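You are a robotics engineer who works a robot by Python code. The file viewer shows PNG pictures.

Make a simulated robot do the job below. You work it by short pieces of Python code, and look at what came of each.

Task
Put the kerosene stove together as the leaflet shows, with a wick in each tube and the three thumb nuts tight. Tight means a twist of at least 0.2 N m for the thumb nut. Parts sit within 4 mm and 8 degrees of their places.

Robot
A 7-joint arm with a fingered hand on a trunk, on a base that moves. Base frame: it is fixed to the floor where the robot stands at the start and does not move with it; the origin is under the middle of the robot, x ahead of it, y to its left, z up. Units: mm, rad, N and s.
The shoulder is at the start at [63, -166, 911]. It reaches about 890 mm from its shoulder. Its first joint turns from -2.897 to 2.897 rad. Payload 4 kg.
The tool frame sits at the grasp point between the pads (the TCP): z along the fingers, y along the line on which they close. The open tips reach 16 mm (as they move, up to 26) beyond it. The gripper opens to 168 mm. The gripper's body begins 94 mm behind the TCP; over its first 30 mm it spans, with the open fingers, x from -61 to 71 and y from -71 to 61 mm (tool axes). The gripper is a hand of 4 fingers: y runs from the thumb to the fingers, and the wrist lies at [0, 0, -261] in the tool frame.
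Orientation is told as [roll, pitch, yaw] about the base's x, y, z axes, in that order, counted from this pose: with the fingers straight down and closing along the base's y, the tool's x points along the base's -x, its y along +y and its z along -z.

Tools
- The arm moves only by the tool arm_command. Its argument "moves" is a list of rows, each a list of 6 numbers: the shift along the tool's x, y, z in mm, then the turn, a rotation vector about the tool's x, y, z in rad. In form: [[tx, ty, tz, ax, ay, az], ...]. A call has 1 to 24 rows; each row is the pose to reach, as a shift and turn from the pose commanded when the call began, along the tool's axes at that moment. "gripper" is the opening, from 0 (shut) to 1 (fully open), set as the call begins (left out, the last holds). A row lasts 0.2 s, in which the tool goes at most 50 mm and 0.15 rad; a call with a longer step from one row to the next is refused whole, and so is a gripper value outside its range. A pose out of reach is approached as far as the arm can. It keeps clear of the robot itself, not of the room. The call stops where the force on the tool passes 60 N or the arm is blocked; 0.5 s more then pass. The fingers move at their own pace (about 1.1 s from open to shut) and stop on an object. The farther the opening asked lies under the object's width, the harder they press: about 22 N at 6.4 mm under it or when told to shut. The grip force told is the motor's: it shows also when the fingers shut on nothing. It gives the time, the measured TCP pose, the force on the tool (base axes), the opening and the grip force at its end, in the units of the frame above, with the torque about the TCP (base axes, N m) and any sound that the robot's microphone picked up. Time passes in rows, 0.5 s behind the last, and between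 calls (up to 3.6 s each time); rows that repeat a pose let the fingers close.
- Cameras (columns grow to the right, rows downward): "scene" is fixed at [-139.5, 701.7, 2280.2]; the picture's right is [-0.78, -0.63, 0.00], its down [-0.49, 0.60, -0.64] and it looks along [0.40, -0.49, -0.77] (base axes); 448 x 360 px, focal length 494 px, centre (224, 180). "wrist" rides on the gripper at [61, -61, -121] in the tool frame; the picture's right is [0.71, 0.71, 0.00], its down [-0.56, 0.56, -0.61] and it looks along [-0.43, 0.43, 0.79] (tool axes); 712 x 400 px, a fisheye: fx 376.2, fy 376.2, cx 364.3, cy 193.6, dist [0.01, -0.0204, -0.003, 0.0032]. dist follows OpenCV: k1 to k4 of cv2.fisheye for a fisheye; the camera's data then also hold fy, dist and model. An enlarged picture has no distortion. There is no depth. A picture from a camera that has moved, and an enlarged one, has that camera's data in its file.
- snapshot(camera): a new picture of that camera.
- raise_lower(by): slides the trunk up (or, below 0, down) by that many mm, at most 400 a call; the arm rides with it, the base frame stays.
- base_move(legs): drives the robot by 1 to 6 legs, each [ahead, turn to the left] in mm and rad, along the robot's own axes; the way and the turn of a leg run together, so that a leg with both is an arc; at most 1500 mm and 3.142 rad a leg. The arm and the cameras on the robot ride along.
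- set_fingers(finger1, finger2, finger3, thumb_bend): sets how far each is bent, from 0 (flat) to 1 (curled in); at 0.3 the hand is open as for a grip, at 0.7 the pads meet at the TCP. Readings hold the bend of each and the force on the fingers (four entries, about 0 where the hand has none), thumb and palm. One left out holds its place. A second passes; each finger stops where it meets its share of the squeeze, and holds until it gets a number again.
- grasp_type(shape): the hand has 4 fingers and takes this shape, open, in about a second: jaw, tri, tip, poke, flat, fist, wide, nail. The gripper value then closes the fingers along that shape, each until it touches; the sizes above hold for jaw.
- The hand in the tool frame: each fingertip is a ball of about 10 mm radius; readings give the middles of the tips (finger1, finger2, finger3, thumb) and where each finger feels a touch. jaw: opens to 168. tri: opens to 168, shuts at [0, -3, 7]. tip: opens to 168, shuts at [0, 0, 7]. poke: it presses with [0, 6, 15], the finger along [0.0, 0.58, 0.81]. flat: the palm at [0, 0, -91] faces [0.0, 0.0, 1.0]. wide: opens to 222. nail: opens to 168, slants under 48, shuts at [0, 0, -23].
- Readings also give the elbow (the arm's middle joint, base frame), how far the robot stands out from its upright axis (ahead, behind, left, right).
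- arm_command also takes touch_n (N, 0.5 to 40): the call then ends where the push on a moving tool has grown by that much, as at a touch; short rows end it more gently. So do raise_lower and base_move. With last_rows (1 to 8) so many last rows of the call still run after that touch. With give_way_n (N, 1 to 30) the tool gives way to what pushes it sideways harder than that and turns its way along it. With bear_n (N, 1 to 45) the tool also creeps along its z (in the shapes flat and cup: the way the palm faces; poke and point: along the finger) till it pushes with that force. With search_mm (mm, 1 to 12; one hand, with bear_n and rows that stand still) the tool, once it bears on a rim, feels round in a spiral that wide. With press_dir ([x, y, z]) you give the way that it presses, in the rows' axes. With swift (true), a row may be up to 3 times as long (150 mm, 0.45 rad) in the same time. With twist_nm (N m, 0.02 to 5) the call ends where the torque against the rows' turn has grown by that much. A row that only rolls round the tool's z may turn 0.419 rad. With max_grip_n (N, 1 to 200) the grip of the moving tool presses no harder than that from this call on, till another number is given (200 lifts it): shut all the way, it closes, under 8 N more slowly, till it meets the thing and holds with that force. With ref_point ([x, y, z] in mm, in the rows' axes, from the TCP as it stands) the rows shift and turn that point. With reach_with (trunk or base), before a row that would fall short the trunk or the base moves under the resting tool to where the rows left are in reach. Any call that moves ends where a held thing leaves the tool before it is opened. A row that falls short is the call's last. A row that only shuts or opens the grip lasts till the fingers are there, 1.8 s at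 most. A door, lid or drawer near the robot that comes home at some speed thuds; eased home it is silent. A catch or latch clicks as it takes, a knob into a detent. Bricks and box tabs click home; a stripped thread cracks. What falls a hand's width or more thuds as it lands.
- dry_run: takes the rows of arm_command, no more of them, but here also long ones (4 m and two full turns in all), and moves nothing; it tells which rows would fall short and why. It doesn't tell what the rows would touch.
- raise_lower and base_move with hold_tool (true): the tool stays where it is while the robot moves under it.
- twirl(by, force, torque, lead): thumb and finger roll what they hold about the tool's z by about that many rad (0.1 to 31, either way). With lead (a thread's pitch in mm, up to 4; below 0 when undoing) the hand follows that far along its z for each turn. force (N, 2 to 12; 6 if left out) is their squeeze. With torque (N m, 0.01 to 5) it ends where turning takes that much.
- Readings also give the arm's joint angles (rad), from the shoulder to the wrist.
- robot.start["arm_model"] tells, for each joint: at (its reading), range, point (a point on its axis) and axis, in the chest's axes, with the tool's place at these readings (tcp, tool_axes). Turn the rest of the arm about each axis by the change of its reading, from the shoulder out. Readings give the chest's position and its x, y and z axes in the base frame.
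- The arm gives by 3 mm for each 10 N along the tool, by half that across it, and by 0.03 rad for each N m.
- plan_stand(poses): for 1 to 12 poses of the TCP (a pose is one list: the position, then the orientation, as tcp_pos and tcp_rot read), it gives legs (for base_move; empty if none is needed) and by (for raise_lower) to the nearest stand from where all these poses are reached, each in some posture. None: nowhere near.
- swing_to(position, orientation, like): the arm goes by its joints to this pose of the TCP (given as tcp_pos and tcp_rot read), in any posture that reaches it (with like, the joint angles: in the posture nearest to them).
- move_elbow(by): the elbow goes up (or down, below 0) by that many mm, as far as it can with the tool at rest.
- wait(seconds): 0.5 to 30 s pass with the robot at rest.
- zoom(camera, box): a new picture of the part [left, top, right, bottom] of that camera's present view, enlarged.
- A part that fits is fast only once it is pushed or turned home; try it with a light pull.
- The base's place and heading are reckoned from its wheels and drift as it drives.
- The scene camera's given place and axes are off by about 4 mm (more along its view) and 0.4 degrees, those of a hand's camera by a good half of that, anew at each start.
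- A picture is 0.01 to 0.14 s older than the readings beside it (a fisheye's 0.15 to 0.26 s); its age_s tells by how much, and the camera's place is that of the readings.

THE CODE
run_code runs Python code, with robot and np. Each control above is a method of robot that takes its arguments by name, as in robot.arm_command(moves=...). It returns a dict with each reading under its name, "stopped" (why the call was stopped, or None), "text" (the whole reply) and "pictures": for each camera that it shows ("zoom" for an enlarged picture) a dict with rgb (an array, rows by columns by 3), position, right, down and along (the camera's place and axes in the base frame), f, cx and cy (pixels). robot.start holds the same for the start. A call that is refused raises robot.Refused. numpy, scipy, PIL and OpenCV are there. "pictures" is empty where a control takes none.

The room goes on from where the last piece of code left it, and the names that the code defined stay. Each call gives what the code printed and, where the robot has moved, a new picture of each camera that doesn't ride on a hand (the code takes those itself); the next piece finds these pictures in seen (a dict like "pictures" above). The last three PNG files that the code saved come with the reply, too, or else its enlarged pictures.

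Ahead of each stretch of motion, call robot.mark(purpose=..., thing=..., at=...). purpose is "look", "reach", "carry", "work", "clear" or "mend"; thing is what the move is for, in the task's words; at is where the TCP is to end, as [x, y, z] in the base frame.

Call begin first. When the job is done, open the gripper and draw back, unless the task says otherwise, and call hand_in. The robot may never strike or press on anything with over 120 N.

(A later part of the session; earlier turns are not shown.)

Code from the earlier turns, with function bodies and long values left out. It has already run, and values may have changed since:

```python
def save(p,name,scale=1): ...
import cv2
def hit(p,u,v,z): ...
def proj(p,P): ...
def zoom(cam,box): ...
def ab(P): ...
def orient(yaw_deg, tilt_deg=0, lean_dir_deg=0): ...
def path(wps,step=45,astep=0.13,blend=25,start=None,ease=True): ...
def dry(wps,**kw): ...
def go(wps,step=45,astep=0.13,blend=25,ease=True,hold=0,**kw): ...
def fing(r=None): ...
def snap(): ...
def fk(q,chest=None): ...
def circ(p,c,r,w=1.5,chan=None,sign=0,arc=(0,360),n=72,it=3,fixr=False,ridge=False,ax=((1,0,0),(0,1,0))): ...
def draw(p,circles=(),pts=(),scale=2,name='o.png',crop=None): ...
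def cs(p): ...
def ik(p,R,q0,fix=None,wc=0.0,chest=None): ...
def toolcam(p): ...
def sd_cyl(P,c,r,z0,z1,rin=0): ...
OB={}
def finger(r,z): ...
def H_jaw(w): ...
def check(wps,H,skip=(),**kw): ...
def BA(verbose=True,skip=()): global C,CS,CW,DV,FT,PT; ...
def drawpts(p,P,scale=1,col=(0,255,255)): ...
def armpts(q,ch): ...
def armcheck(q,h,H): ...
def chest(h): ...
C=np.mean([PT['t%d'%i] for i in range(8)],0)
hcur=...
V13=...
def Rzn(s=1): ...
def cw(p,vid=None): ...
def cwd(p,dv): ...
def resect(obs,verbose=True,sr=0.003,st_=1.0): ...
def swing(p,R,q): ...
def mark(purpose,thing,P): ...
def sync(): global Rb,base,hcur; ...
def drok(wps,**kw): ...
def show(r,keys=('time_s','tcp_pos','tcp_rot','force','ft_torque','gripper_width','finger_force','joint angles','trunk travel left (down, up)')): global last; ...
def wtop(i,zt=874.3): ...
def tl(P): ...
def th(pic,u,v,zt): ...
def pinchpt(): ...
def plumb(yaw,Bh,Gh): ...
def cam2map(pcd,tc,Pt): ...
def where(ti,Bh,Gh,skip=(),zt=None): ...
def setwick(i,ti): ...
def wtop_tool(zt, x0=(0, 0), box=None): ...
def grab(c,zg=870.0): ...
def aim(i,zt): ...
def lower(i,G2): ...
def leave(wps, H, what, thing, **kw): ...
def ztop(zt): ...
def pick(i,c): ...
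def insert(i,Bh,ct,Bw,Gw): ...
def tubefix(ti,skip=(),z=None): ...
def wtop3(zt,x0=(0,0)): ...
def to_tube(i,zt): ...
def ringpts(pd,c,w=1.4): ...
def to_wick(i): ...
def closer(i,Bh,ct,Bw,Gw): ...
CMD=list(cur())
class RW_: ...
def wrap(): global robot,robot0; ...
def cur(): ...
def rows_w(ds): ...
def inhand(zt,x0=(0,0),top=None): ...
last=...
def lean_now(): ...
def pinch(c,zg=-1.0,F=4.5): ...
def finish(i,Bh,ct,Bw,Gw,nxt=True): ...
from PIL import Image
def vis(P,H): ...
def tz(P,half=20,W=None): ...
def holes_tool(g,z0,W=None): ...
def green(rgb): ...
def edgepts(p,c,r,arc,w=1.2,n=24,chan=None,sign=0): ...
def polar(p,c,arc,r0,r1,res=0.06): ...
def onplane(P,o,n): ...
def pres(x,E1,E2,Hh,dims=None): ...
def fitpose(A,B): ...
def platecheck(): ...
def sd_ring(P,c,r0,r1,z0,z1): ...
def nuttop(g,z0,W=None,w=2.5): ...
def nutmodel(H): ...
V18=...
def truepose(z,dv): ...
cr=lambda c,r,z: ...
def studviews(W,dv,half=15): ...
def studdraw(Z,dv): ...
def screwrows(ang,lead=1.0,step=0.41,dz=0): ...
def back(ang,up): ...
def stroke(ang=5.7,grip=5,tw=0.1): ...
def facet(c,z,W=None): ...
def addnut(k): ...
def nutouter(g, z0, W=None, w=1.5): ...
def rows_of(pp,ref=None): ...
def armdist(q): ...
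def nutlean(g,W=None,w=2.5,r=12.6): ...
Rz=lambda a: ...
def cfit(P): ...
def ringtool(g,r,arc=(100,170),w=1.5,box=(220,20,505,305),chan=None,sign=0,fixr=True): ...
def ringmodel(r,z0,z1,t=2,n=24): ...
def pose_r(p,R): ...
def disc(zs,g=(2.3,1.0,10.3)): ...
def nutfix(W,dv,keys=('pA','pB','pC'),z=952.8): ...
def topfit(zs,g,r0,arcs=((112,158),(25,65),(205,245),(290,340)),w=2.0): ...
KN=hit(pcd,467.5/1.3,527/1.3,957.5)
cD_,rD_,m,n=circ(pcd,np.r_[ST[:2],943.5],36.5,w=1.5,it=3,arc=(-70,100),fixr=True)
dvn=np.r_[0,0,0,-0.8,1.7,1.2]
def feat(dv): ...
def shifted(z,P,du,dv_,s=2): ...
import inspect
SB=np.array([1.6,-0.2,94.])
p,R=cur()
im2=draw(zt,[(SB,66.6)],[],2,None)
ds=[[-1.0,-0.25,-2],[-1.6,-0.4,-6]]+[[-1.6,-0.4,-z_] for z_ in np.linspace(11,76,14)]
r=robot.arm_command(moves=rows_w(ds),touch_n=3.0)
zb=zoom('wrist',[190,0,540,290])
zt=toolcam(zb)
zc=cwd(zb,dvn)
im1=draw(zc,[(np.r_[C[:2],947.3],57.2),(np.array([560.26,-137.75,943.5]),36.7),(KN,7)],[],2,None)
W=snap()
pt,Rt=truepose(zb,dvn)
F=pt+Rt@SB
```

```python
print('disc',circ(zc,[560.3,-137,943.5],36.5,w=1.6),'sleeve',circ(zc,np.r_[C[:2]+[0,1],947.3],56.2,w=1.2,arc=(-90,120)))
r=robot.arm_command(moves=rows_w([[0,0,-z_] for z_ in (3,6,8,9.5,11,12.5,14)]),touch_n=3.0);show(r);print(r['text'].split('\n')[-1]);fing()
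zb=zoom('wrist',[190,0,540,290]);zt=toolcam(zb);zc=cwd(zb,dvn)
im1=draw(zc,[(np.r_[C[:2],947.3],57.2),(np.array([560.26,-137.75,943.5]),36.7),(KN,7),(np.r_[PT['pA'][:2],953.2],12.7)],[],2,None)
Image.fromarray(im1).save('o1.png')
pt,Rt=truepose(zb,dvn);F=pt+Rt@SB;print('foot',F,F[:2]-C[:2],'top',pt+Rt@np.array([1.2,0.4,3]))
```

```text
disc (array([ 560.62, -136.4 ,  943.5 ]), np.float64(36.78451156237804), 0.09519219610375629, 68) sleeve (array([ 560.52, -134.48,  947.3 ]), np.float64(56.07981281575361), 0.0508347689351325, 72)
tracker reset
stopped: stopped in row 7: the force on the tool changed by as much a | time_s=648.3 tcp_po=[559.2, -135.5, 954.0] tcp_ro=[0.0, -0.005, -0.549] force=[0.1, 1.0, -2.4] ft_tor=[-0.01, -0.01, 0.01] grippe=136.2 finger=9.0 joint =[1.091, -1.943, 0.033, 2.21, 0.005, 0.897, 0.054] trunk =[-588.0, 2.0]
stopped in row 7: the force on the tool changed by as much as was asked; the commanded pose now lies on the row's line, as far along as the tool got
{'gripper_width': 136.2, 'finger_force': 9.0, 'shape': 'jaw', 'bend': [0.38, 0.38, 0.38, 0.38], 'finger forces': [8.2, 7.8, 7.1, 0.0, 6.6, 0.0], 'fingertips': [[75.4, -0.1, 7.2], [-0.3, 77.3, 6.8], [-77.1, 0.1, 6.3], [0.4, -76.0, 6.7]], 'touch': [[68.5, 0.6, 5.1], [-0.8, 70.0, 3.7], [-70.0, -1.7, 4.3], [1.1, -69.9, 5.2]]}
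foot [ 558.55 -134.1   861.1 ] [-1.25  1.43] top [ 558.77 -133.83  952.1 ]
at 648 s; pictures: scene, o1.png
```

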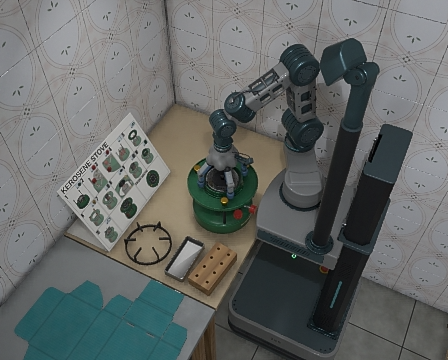

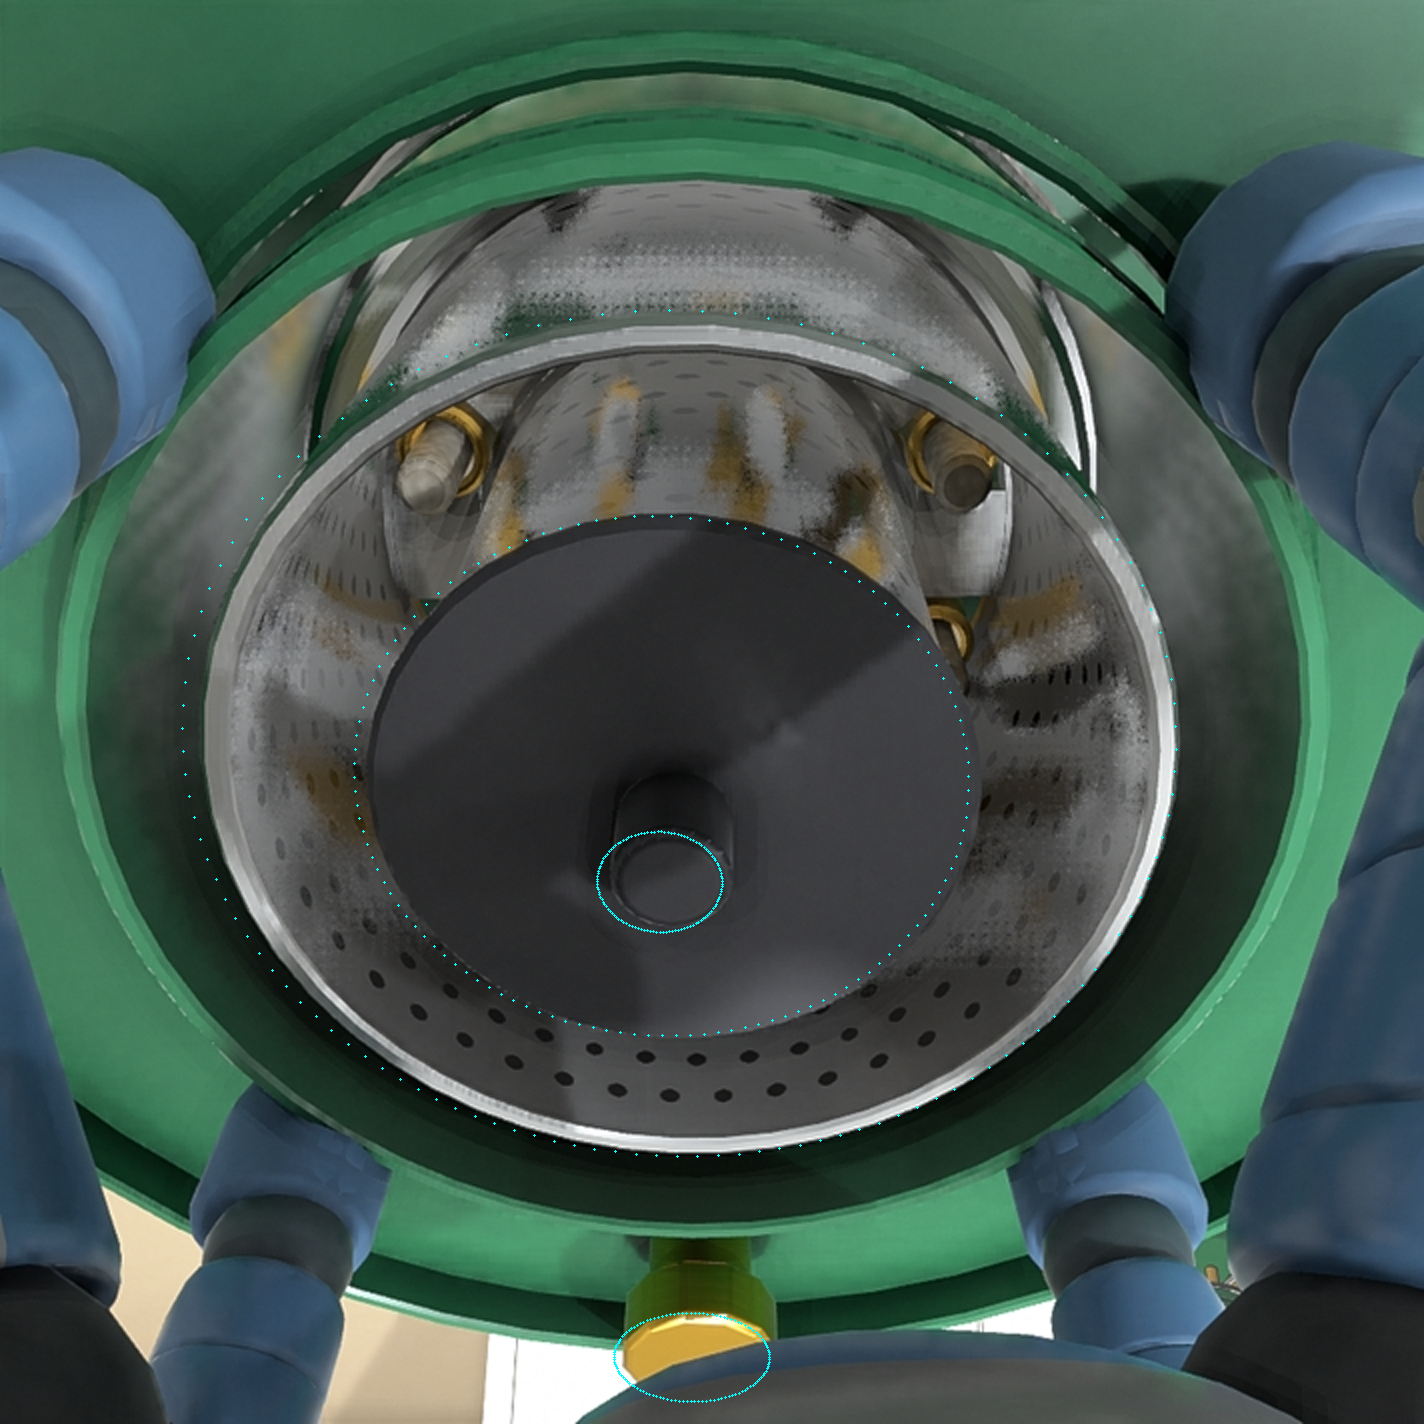

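```python
S=robot.snapshot(camera='scene')['pictures']['scene']
u=proj(cs(S),[667,154,780]);zS=zoom('scene',[u[0]-32,u[1]-32,u[0]+32,u[1]+32]);save(zS,'o1.png',2.5)
print(V13.keys(),V18.keys())
save(V13['triv'],'o2.png',1.5);save(V18['triv'],'o3.png',1.5)
for V in (V13,V18):print({k:V['triv'][k] for k in V['triv'] if k!='rgb'},V.get('dv'))
```

```text
dict_keys(['W', 'w01', 'w45', 'tubes', 'triv', 'nuts', 'pB']) dict_keys(['W', 'inner', 'outer', 'triv', 'dv'])
{'position': array([ 354.2,   15.5, 1121. ]), 'right': array([-0.12,  0.99, -0.  ]), 'down': array([0.78, 0.09, 0.61]), 'along': array([ 0.61,  0.07, -0.79]), 'f': 1631.1, 'cx': -24.9, 'cy': 204.6, 'age_s': 0.162} None
{'position': array([ 735. , -135.9, 1105.4]), 'right': array([-0.34, -0.94,  0.  ]), 'down': array([-0.75,  0.27,  0.61]), 'along': array([-0.58,  0.21, -0.79]), 'f': 992.3, 'cx': 1142.8, 'cy': 649.3, 'age_s': 0.178} [-0.    0.   -0.   -4.17  4.    1.23]
at 648 s; pictures: o1.png, o2.png, o3.png
```

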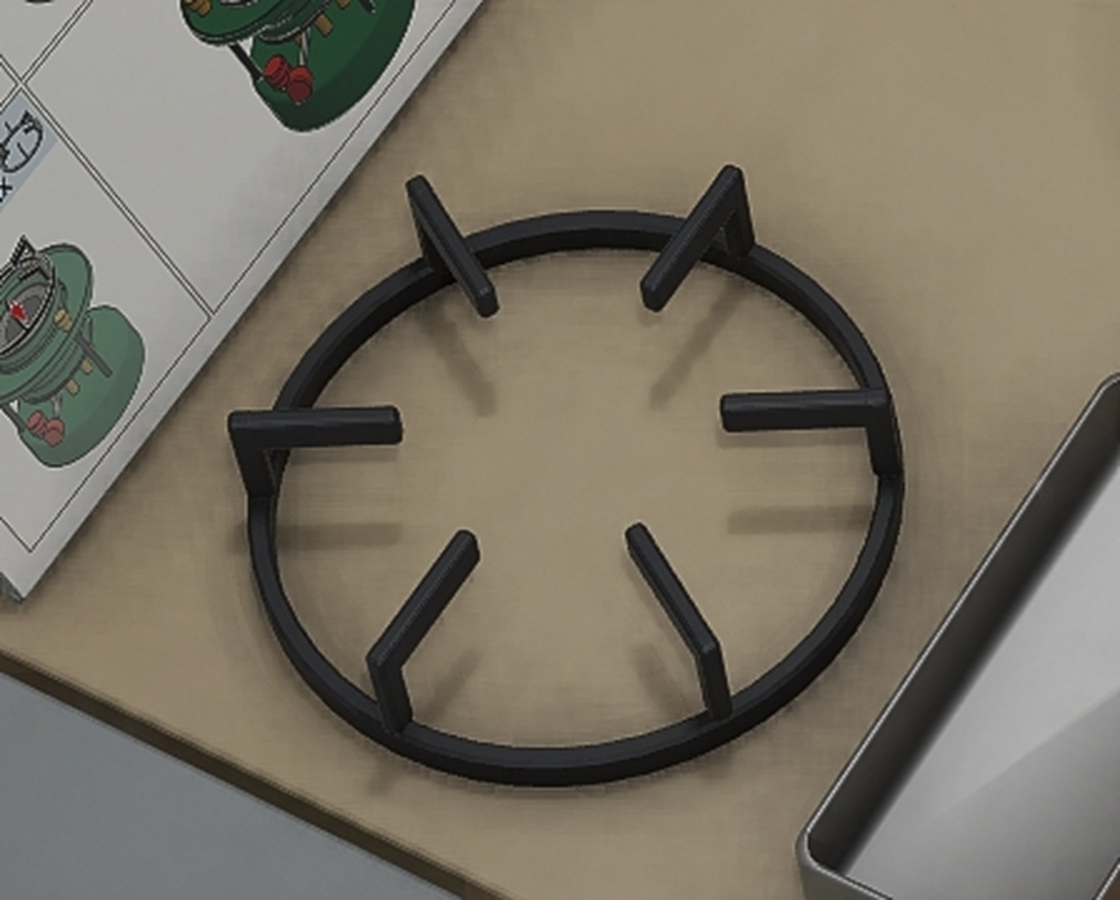

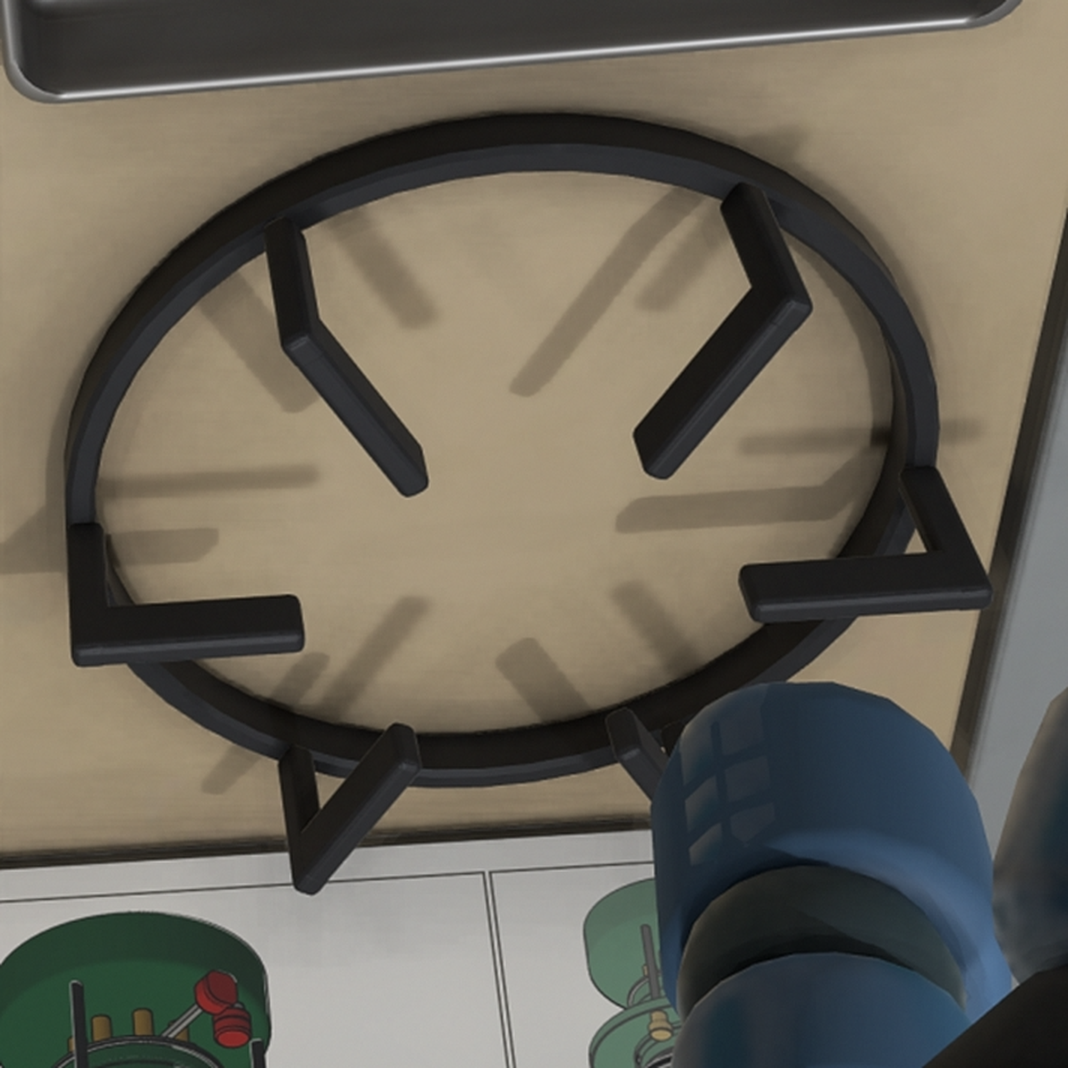

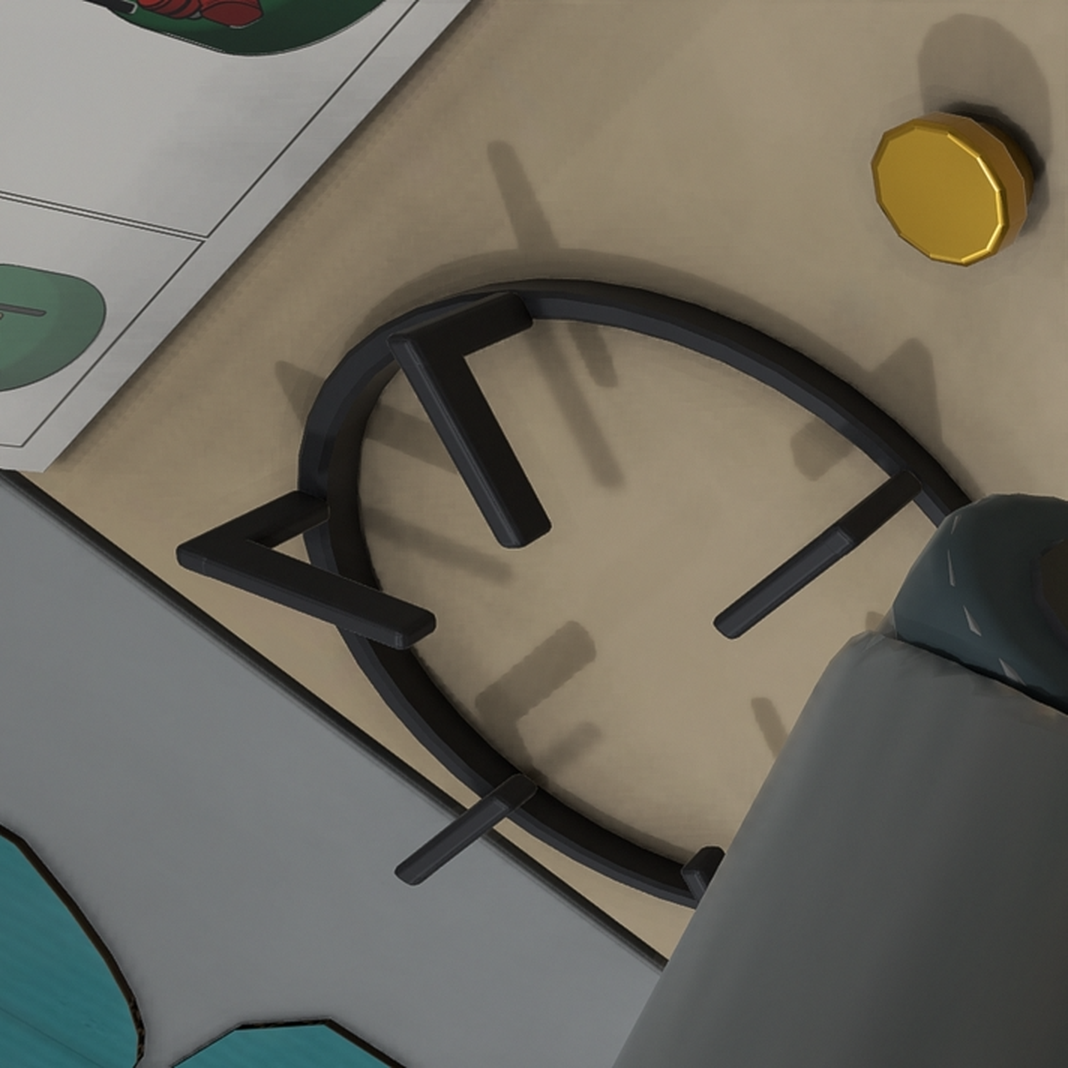

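```python
cS=cs(zS);c13=cw(V13['triv']);c18=cwd(V18['triv'],V18['dv'])
obsS=[((886,397),(722,401)),((734,169),(647,291)),((414,181),(488,296)),((231,418),(398,413)),((376,660),(470,536)),((711,648),(635,528))]
obs13=[((73,657),(303,641)),((295,346),(417,490)),((802,306),(656,473)),((991,597),(753,609)),((305,889),(410,766))]
obs18=[((396,342),(511,541)),((179,552),(400,642)),((848,538),(722,632)),((403,879),(506,804))]
for nm,c_,ob,s in(('S',cS,obsS,2.5),('13',c13,obs13,1.5),('18',c18,obs18,1.5)):
  for H_ in (800,803,806):
    Pout=np.array([hit(c_,o[0][0]/s,o[0][1]/s,H_) for o in ob]);Pin=np.array([hit(c_,o[1][0]/s,o[1][1]/s,H_) for o in ob])
    co,ro=cfit(Pout);ci,ri=cfit(Pin)
    print(nm,H_,co,round(ro,1),ci,round(ri,1),np.degrees(np.arctan2(*(Pout-co)[:,1::-1].T)).round(1)%60)
# ring: outer foot edge near side / inner foot edge far side
g13=[(75,420),(130,285),(250,183),(400,127),(540,112),(690,131),(820,193),(900,290)]
i13=[(200,670),(290,712),(480,733),(600,713),(740,650),(830,560),(880,475),(892,400)]
print('13 outer foot',cfit([hit(c13,u/1.5,v/1.5,760.5) for u,v in g13]),'inner foot',cfit([hit(c13,u/1.5,v/1.5,760.5) for u,v in i13]))
for h in (766,768,770):
  print(h,'inner top',cfit([hit(c13,u/1.5,v/1.5,h) for u,v in [(95,490),(118,385),(190,295),(350,203),(550,170),(700,190),(830,262),(890,345),(911,430)]]),
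   'outer top',cfit([hit(c13,u/1.5,v/1.5,h) for u,v in [(66,490),(120,680),(200,730),(440,787),(560,779),(810,663),(939,420)]]))
```

```text
S 800 [665.42 152.75 800.  ] 81.8 [664.67 153.38 800.  ] 40.6 [42.1 42.1 42.4 41.8 42.2 42.2]
S 803 [663.79 153.86 803.  ] 81.6 [663.05 154.5  803.  ] 40.5 [42.1 42.1 42.4 41.8 42.2 42.2]
S 806 [662.17 154.97 806.  ] 81.4 [661.42 155.61 806.  ] 40.4 [42.1 42.1 42.4 41.8 42.2 42.2]
13 800 [669.65 155.99 800.  ] 83.2 [669.16 155.56 800.  ] 41.5 [41.7 42.3 42.  42.3 41.8]
13 803 [666.71 154.68 803.  ] 82.4 [666.22 154.25 803.  ] 41.1 [41.7 42.3 42.  42.3 41.8]
13 806 [663.76 153.38 806.  ] 81.6 [663.28 152.95 806.  ] 40.7 [41.7 42.3 42.  42.3 41.8]
18 800 [663.27 156.63 800.  ] 82.5 [664.53 156.35 800.  ] 41.0 [42.3 40.9 41.5 41.8]
18 803 [663.94 153.73 803.  ] 81.7 [665.19 153.46 803.  ] 40.6 [42.3 40.9 41.5 41.8]
18 806 [664.62 150.84 806.  ] 80.9 [665.85 150.56 806.  ] 40.2 [42.3 40.9 41.5 41.8]
13 outer foot (array([663.29, 152.94, 760.5 ]), np.float64(81.8944377347613)) inner foot (array([665.88, 153.86, 760.5 ]), np.float64(77.26290766972416))
766 inner top (array([668.53, 154.83, 766.  ]), np.float64(78.62265488564235)) outer top (array([669.89, 154.96, 766.  ]), np.float64(84.34032321046719))
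768 inner top (array([666.77, 154.05, 768.  ]), np.float64(78.17559967443054)) outer top (array([668.11, 154.17, 768.  ]), np.float64(83.86075684398469))
770 inner top (array([665.  , 153.27, 770.  ]), np.float64(77.72854446667613)) outer top (array([666.34, 153.39, 770.  ]), np.float64(83.38119047986491))
at 648 s; pictures: none, as the robot has not moved
```

```python
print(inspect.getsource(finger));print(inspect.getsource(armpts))
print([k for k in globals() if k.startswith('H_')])
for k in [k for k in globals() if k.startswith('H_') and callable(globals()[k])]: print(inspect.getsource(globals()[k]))
print(np.array(finger(92.5,6.5)).round(1))
wrap();sync()
TC=np.array([665,153.5,760.5]);Rg=orient(-47.9)
p,R=cur();q=np.array(last['joint angles'])
wps=[(p+[0,0,50],R),([640,100,1000],Rg),(np.r_[TC[:2],900],Rg),(np.r_[TC[:2],802],Rg)]
for pp,RR in path(wps,step=40,blend=40):
    q,e=ik(pp,RR,q,wc=0.0,chest=chest(hcur));P_=fk(q,chest(hcur))[2];print(pp.round(0),q.round(2),round(e,1),'J2',P_[1].round(0),'rho',np.linalg.norm(P_[1][:2]-C[:2]).round(0),'elbow',P_[3].round(0),armcheck(q,hcur,H_jaw(175)))
dry(wps)
```

```text
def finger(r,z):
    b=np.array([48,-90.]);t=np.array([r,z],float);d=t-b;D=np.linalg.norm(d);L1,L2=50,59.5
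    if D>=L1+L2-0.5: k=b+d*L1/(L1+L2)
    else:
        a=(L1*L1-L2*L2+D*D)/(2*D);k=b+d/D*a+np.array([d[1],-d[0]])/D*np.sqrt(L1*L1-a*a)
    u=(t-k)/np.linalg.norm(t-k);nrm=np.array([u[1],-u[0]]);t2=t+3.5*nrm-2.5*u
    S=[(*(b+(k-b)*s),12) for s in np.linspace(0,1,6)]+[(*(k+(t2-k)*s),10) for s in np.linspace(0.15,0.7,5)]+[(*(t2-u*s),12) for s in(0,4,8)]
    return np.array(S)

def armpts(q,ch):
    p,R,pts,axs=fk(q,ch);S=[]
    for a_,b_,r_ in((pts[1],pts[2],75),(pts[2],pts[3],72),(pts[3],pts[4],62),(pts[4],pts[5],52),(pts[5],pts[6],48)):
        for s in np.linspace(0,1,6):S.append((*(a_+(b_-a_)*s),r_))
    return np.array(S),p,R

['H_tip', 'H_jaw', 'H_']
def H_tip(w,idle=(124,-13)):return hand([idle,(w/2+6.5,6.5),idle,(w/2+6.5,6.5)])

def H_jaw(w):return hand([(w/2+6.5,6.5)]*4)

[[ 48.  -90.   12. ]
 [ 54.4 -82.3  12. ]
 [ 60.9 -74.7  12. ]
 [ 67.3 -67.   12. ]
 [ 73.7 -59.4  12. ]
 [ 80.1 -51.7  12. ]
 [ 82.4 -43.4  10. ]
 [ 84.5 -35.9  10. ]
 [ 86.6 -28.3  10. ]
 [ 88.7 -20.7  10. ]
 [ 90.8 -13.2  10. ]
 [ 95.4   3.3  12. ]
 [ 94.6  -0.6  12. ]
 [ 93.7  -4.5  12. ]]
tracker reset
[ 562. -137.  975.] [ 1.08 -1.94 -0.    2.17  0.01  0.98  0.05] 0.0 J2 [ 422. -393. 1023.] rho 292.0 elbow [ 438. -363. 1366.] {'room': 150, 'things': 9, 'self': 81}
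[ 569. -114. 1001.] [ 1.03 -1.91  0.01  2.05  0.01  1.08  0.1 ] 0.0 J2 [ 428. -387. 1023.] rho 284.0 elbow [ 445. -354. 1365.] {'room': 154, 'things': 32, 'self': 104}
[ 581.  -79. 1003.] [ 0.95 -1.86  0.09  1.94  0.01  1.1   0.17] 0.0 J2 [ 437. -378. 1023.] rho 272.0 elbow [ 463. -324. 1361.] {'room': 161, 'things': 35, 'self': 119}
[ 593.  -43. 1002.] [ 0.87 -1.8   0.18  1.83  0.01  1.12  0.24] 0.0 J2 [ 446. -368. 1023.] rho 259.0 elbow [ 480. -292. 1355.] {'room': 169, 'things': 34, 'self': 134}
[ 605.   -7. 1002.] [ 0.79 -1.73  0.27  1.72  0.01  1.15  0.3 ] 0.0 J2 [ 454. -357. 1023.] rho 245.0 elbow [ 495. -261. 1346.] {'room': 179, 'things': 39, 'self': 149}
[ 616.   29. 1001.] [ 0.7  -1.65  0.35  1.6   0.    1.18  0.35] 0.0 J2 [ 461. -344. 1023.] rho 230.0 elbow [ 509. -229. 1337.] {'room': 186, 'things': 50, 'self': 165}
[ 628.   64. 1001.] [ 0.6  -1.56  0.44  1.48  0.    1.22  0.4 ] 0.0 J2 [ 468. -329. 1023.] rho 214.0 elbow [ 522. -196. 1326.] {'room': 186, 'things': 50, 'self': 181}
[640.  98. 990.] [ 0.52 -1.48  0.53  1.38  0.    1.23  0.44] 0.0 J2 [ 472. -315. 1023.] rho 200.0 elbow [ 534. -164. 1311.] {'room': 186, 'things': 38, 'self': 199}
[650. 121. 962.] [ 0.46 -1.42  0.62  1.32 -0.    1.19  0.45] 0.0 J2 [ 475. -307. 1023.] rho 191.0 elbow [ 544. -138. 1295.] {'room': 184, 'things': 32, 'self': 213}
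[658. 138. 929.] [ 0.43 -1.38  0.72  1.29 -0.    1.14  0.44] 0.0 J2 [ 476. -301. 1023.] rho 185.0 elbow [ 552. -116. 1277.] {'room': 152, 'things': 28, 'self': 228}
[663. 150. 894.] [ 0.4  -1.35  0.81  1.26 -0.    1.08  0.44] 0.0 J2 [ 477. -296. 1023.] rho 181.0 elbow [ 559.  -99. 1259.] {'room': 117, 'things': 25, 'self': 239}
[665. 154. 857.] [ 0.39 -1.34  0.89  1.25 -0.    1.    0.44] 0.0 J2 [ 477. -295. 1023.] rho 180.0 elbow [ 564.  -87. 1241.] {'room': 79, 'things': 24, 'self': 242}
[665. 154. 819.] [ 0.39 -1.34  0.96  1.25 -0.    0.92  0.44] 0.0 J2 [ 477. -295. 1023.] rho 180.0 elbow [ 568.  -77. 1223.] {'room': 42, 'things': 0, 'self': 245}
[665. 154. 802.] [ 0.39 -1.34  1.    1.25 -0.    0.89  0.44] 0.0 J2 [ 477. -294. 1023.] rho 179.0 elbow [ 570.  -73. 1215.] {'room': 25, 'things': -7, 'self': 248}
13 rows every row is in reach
at 648 s; pictures: scene
```

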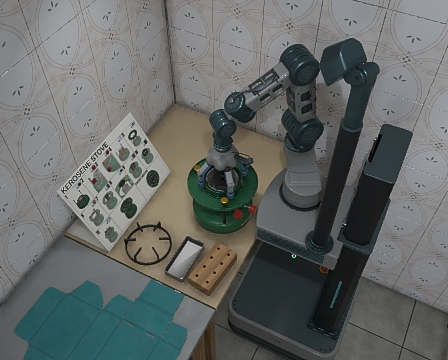

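```python
wrap();p,R=cur()
OB['drumS']=lambda P:sd_cyl(P,C,70.6,860.5,952,66.5)
wps=[(p+[0,0,48],R),([612,20,998],orient(-41)),(np.r_[TC[:2]+[1,-2],885],Rg)]
check(wps,H_jaw(154),blend=22);drok(wps,blend=22)
mark('clear','drum',p+[0,0,48])
rr=[[0.]*6]*2+rows_w([[0,0,4],[0,0,14],[0,0,30]])
r=robot.arm_command(moves=rr,gripper=147/168);show(r);fing()
W=snap();save(W,'o2.png',1.5);zD=zoom('wrist',[170,0,560,300])
mark('reach','pan support',np.r_[TC[:2],795])
wps=[(p+[3,8,48],R)]+wps[1:]
r=go(wps,blend=22,gripper=1.0)
r=robot.grasp_type(shape='wide');show(r);fing()
W2=snap();save(W2,'o3.png',1.5);save(zD,'o1.png',1.5)
armdist(np.array(last['joint angles']))
```

```text
[('NpB', (1.0, [562.0, -137.0, 960.0])), ('plate', (11.6, [630.0, 63.0, 961.0])), ('NpC', (26.0, [563.0, -133.0, 995.0])), ('sleeveI', (28.6, [587.0, -58.0, 1000.0])), ('drumS', (30.4, [609.0, 9.0, 998.0]))]
stopped: None | time_s=650.4 tcp_po=[557.8, -135.2, 984.4] tcp_ro=[0.001, -0.004, -0.55] force=[0.4, 0.0, 0.8] ft_tor=[0.03, 0.0, -0.04] grippe=148.4 finger=0.1 joint =[1.079, -1.932, -0.028, 2.164, 0.007, 1.005, 0.054] trunk =[-588.0, 2.0]
{'gripper_width': 148.4, 'finger_force': 0.1, 'shape': 'jaw', 'bend': [0.35, 0.35, 0.35, 0.35], 'finger forces': [0.0, 0.0, 0.0, 0.0, 0.0, 0.0], 'fingertips': [[82.2, 0.0, 7.4], [-0.1, 83.4, 7.2], [-82.8, 0.6, 6.6], [-0.2, -83.4, 7.0]]}
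stopped: None | time_s=652.8 tcp_po=[661.9, 151.6, 883.4] tcp_ro=[-0.005, 0.003, -0.83] force=[-0.7, 0.4, 0.3] ft_tor=[0.06, 0.01, 0.02] grippe=167.9 finger=0.1 joint =[0.379, -1.321, 0.813, 1.281, -0.016, 1.051, 0.443] trunk =[-588.0, 2.0]
stopped: None | time_s=653.7 tcp_po=[661.8, 151.6, 883.6] tcp_ro=[-0.003, 0.007, -0.831] force=[-0.3, -0.5, -0.1] ft_tor=[0.02, -0.04, 0.04] grippe=220.8 finger=0.1 joint =[0.382, -1.325, 0.81, 1.285, -0.014, 1.047, 0.442] trunk =[-588.0, 2.0]
{'gripper_width': 220.8, 'finger_force': 0.1, 'shape': 'wide', 'bend': [0.08, 0.08, 0.08, 0.04], 'finger forces': [0.1, 0.0, 0.1, 0.0, 0.0, 0.1], 'fingertips': [[120.7, 0.2, -10.7], [0.8, 120.4, -10.9], [-121.1, 0.2, -10.2], [-0.4, -120.8, -11.3]]}
[(23, 'NpB', 0), (27, 'plate', 0), (39, 'postB', 0), (54, 'drumS', 0), (67, 'sleeveO', 0)] room 186.0
at 654 s; pictures: scene, o2.png, o3.png, o1.png
```

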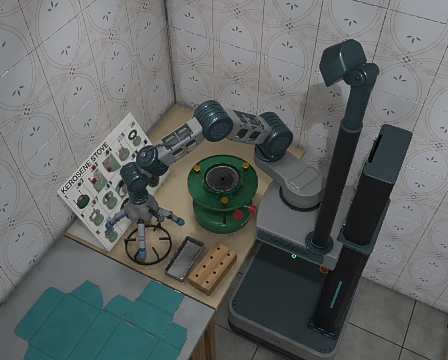

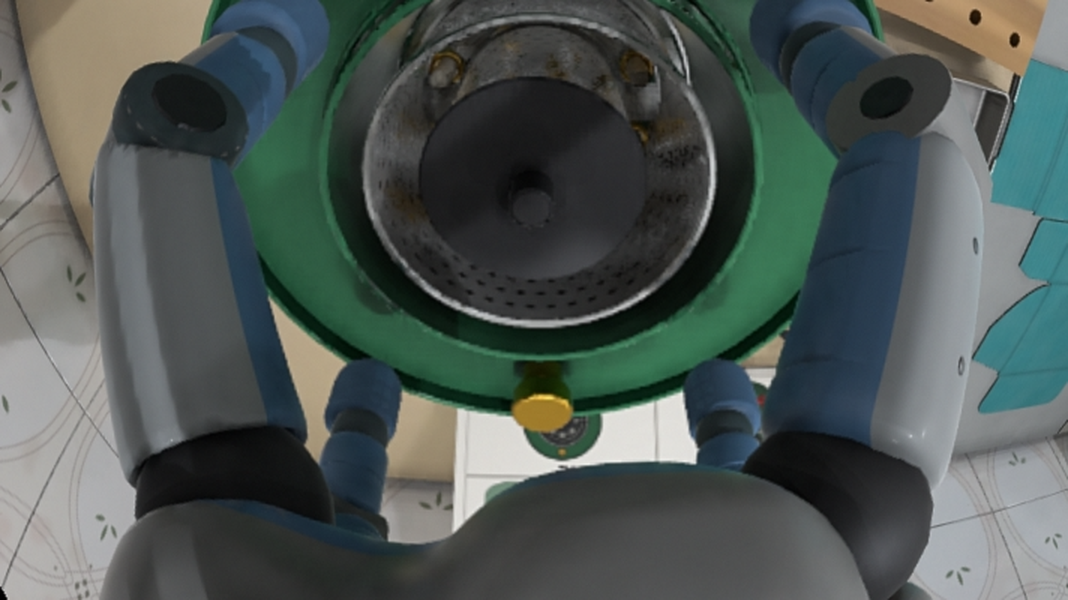

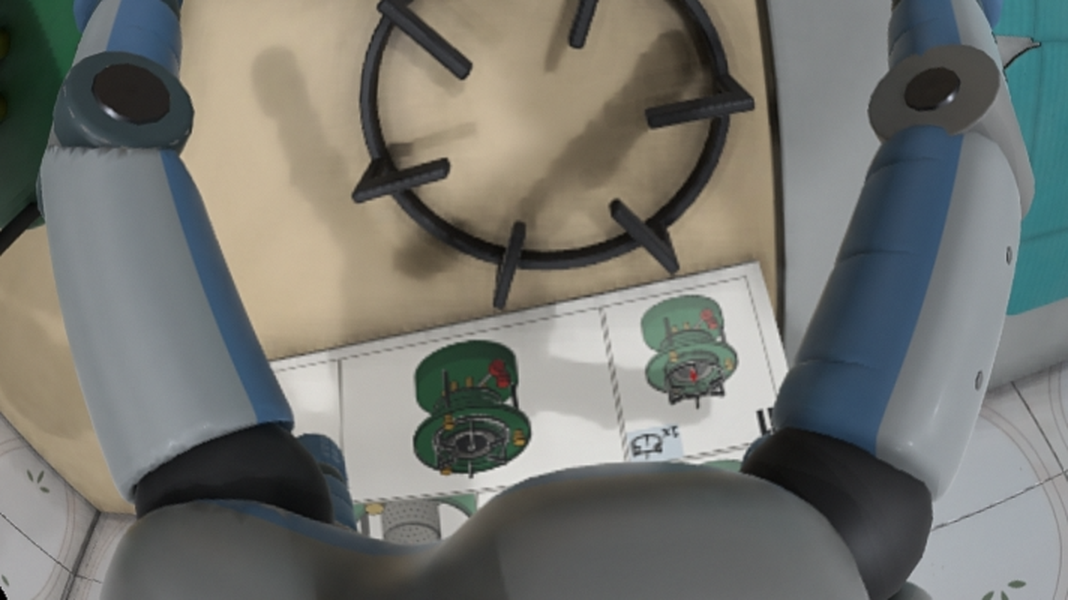

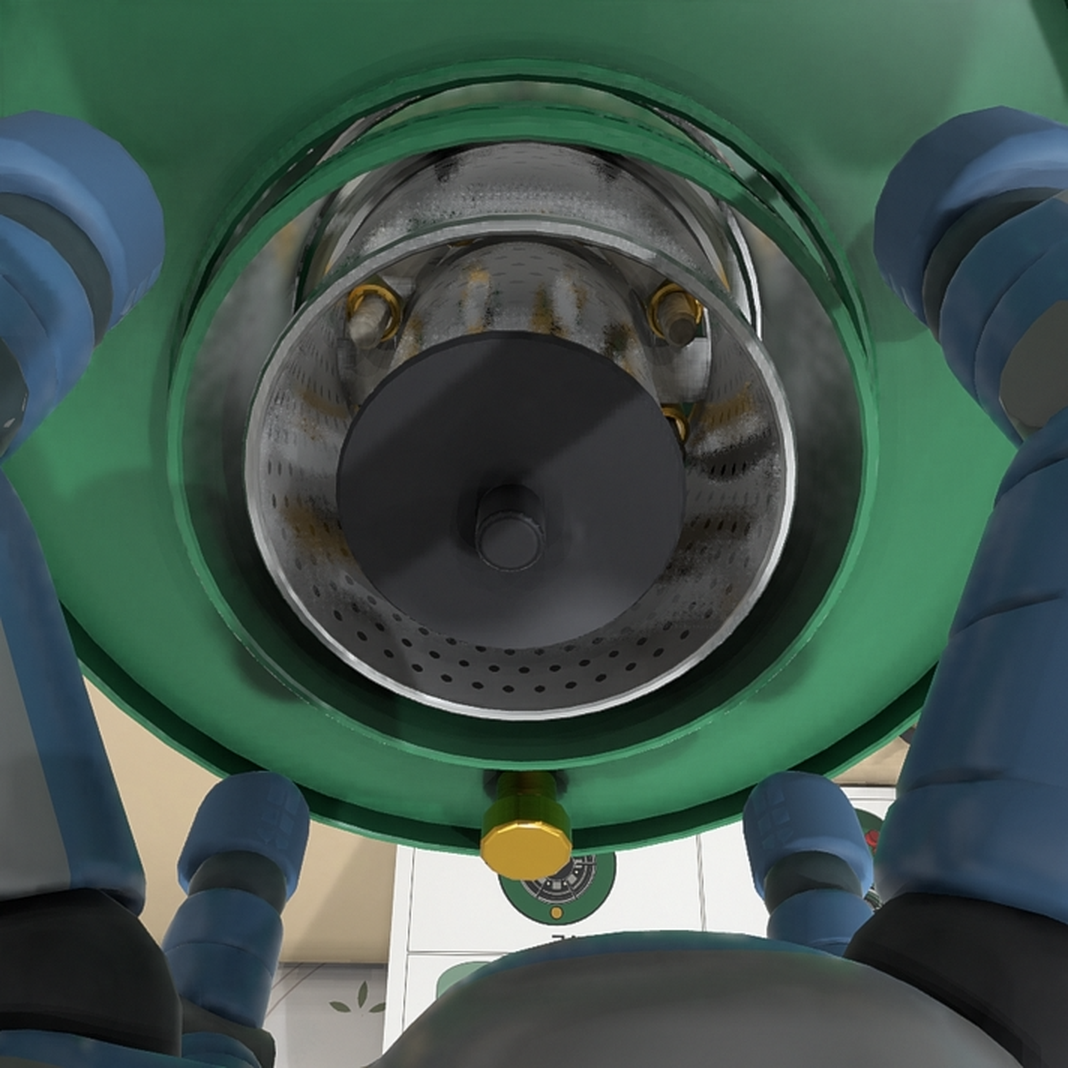

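```python
zT=zoom('wrist',[225,0,515,220]);cT=cwd(zT,dvn)
def trivpts(c,ph,Ro=82.7,Ri=77.5,hr=9.5,H=43.5,ra=40,w=5,d=8,ex=np.array([1,0,0.]),ey=np.array([0,1,0.]),ez=np.array([0,0,1.])):
    P=[];a=np.linspace(0,2*np.pi,90)
    for r_,z_ in((Ro,0),(Ro,hr),(Ri,0),(Ri,hr)):P+= [[r_*np.cos(t),r_*np.sin(t),z_] for t in a]
    for k in range(6):
        t=np.radians(ph+60*k);e=np.array([np.cos(t),np.sin(t),0]);n=np.array([-e[1],e[0],0])
        for s in(-w/2,w/2):
            for r_ in np.linspace(ra,Ro,8):P.append(e*r_+n*s+[0,0,H])
            for z_ in np.linspace(hr,H,6):P.append(e*Ro+n*s+[0,0,z_])
            P.append(e*ra+n*s+[0,0,H-d])
    P=np.array(P);return np.asarray(c)+P[:,:1]*ex+P[:,1:2]*ey+P[:,2:]*ez
Image.fromarray(drawpts(cT,trivpts(TC,42.1),2)).save('o1.png')
cD=cwd(zD,dvn)
print('drum top',circ(cD,np.r_[C[:2],952],69.9,w=2,arc=(-110,130)),'sleeve',circ(cD,np.r_[C[:2],947.3],56.2,w=1.8,arc=(-90,120)))
print(truepose(zT,dvn))
```

```text
drum top (array([ 560.55, -135.07,  952.  ]), np.float64(68.30066318599486), 0.15849586631753, 62) sleeve (array([ 560.57, -134.12,  947.3 ]), np.float64(56.00242018721291), 0.03885142380906359, 72)
(array([662.29, 152.17, 885.12]), array([[-0.67,  0.74, -0.01],
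       [ 0.74,  0.67,  0.  ],
       [ 0.01, -0.  , -1.  ]]))
at 654 s; pictures: o1.png
```

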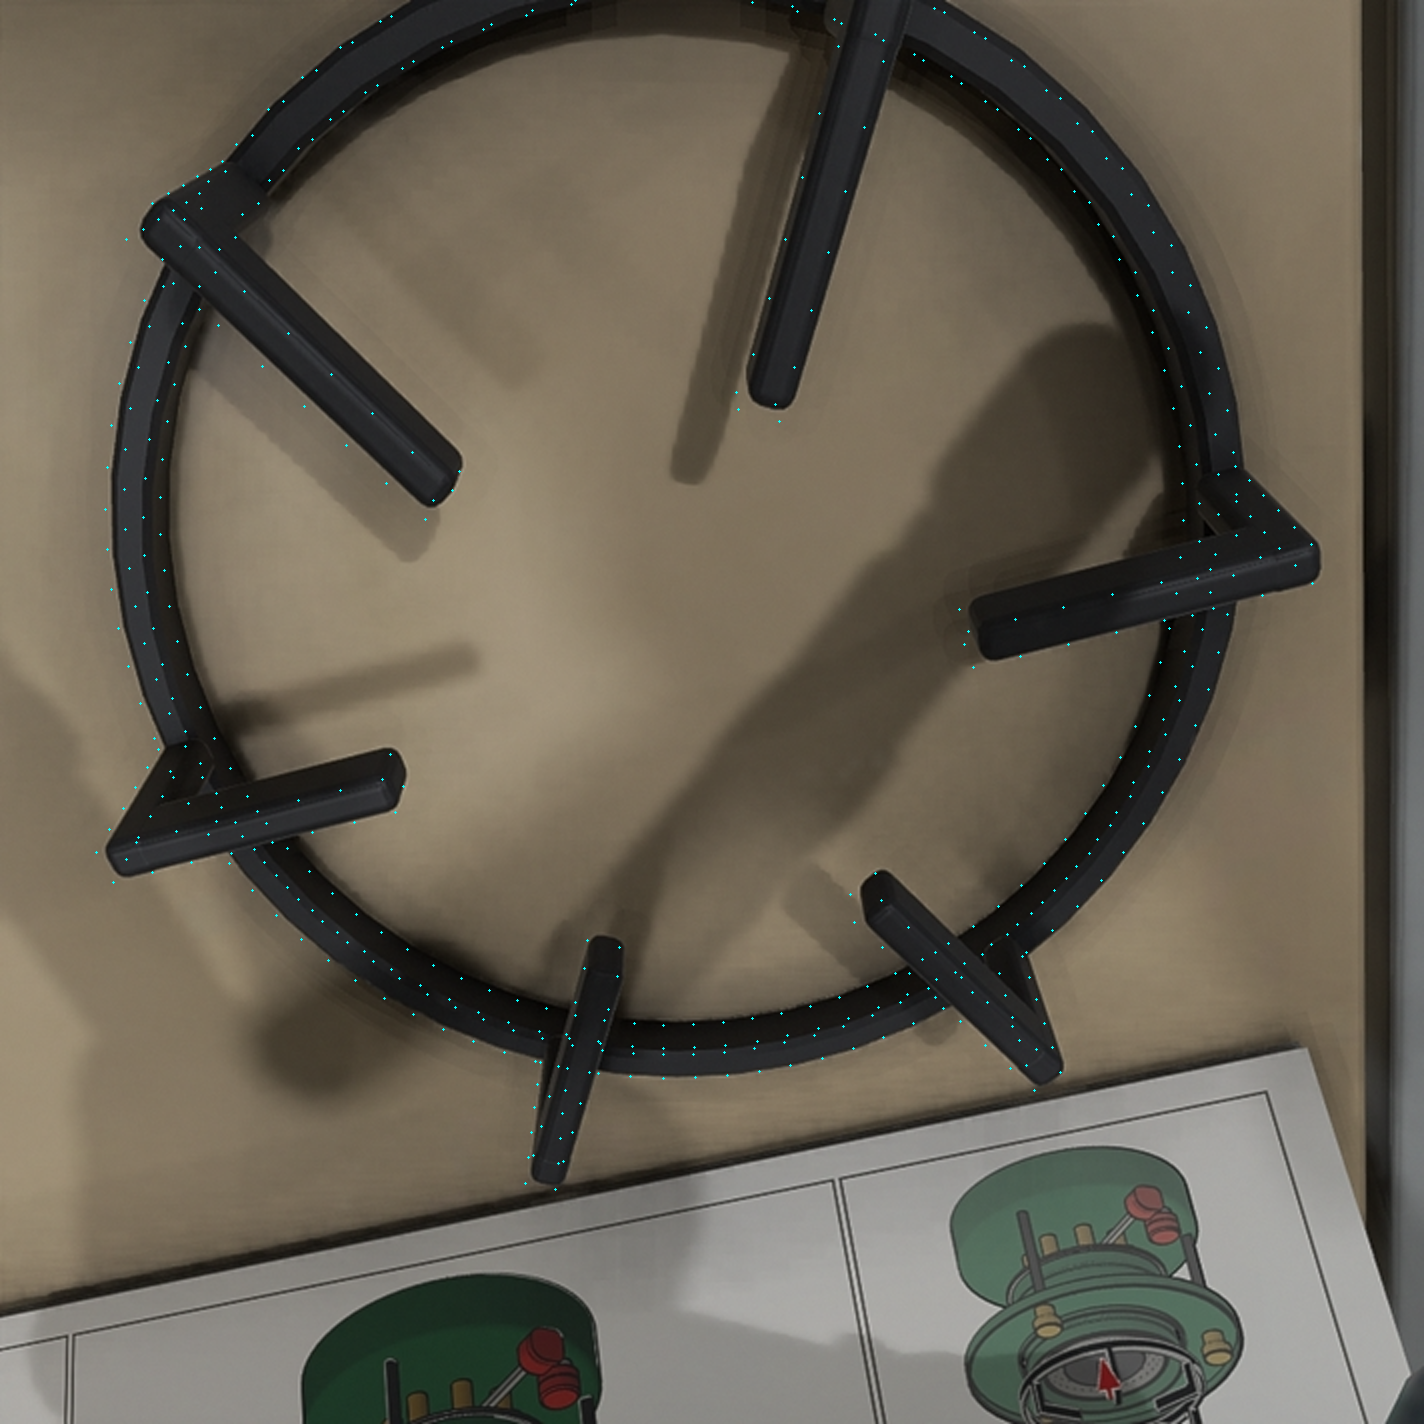

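```python
from scipy.optimize import minimize
def trivpolys(c,ph,Ro,Ri,hr,H,ra,w,d,ub,Rm=np.eye(3)):
    L=[];a=np.linspace(0,2*np.pi,49)
    for t0,t1 in zip(a[:-1],a[1:]):L.append([[r_*np.cos(t),r_*np.sin(t),z_] for r_ in(Ro,Ri) for t in(t0,t1) for z_ in(0,hr)])
    for k in range(6):
        t=np.radians(ph+60*k);e=np.array([np.cos(t),np.sin(t),0]);n=np.array([-e[1],e[0],0])
        L.append([e*r_+n*s+[0,0,z_] for r_ in(ra,Ro) for s in(-w/2,w/2) for z_ in(H-d,H)])
        L.append([e*r_+n*s+[0,0,z_] for r_ in(Ro-ub,Ro) for s in(-w/2,w/2) for z_ in(hr,H)])
    return np.asarray(c)+np.array(L)@Rm.T
def rend(cam,Pl,ss=2):
    h,w=cam['rgb'].shape[:2];im=np.zeros((h*ss,w*ss),np.uint8);uv=proj(cam,Pl.reshape(-1,3)).reshape(len(Pl),8,2)
    for u in uv:cv2.fillConvexPoly(im,cv2.convexHull(np.round((u*ss-0.5)*16).astype(np.int32)),255,cv2.LINE_8,4)
    return cv2.resize(im,(w,h),interpolation=cv2.INTER_AREA).astype(np.float32)/255
im=cv2.GaussianBlur(zT['rgb'].astype(np.float32),(0,0),0.7);M=((im[...,0]-im[...,2]<10)&(im[...,0]<75)).astype(np.float32)
roi=cv2.dilate(rend(cT,trivpolys(TC,42.1,82.7,77.5,9.5,43.5,40,5,8,6)),np.ones((17,17)))>0
Mb=cv2.GaussianBlur(M,(0,0),1.5)
def res(x):return (cv2.GaussianBlur(rend(cT,trivpolys([x[0],x[1],760.5],*x[2:])),(0,0),1.5)-Mb)[roi]
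x0=np.array([665,154.5,42.1,82.7,77.5,9.5,42.5,40,5,8,6])
def gn(res,x,h,it=8):
    x=x.copy()
    for i in range(it):
        r0=res(x);J=np.stack([(res(x+h[j]*np.eye(len(x))[j])-res(x-h[j]*np.eye(len(x))[j]))/(2*h[j]) for j in range(len(x))],1)
        w=1/(1+(r0/0.35)**2);x-=np.linalg.lstsq(J*w[:,None],r0*w,rcond=None)[0]
    return x
xT=gn(res,x0,np.ones(11)*0.25);print(xT,np.abs(res(xT)).mean())
rr_=rend(cT,trivpolys([xT[0],xT[1],760.5],*xT[2:]));Image.fromarray((np.stack([rr_,M,M],-1)*255).astype(np.uint8)).resize((1068,1068)).save('o1.png')
pt,Rt=truepose(zT,dvn);print('centre in tool',Rt.T@(np.r_[xT[:2],800]-pt),'yaw',np.degrees(np.arctan2(-Rt[1,0],-Rt[0,0])))
```

```text
[665.18 154.5   42.05  83.41  76.73   7.58  41.83  41.06   4.94   9.48   6.68] 0.05649495
centre in tool [-0.76  3.84 85.11] yaw -47.66248211877891
at 654 s; pictures: o1.png
```

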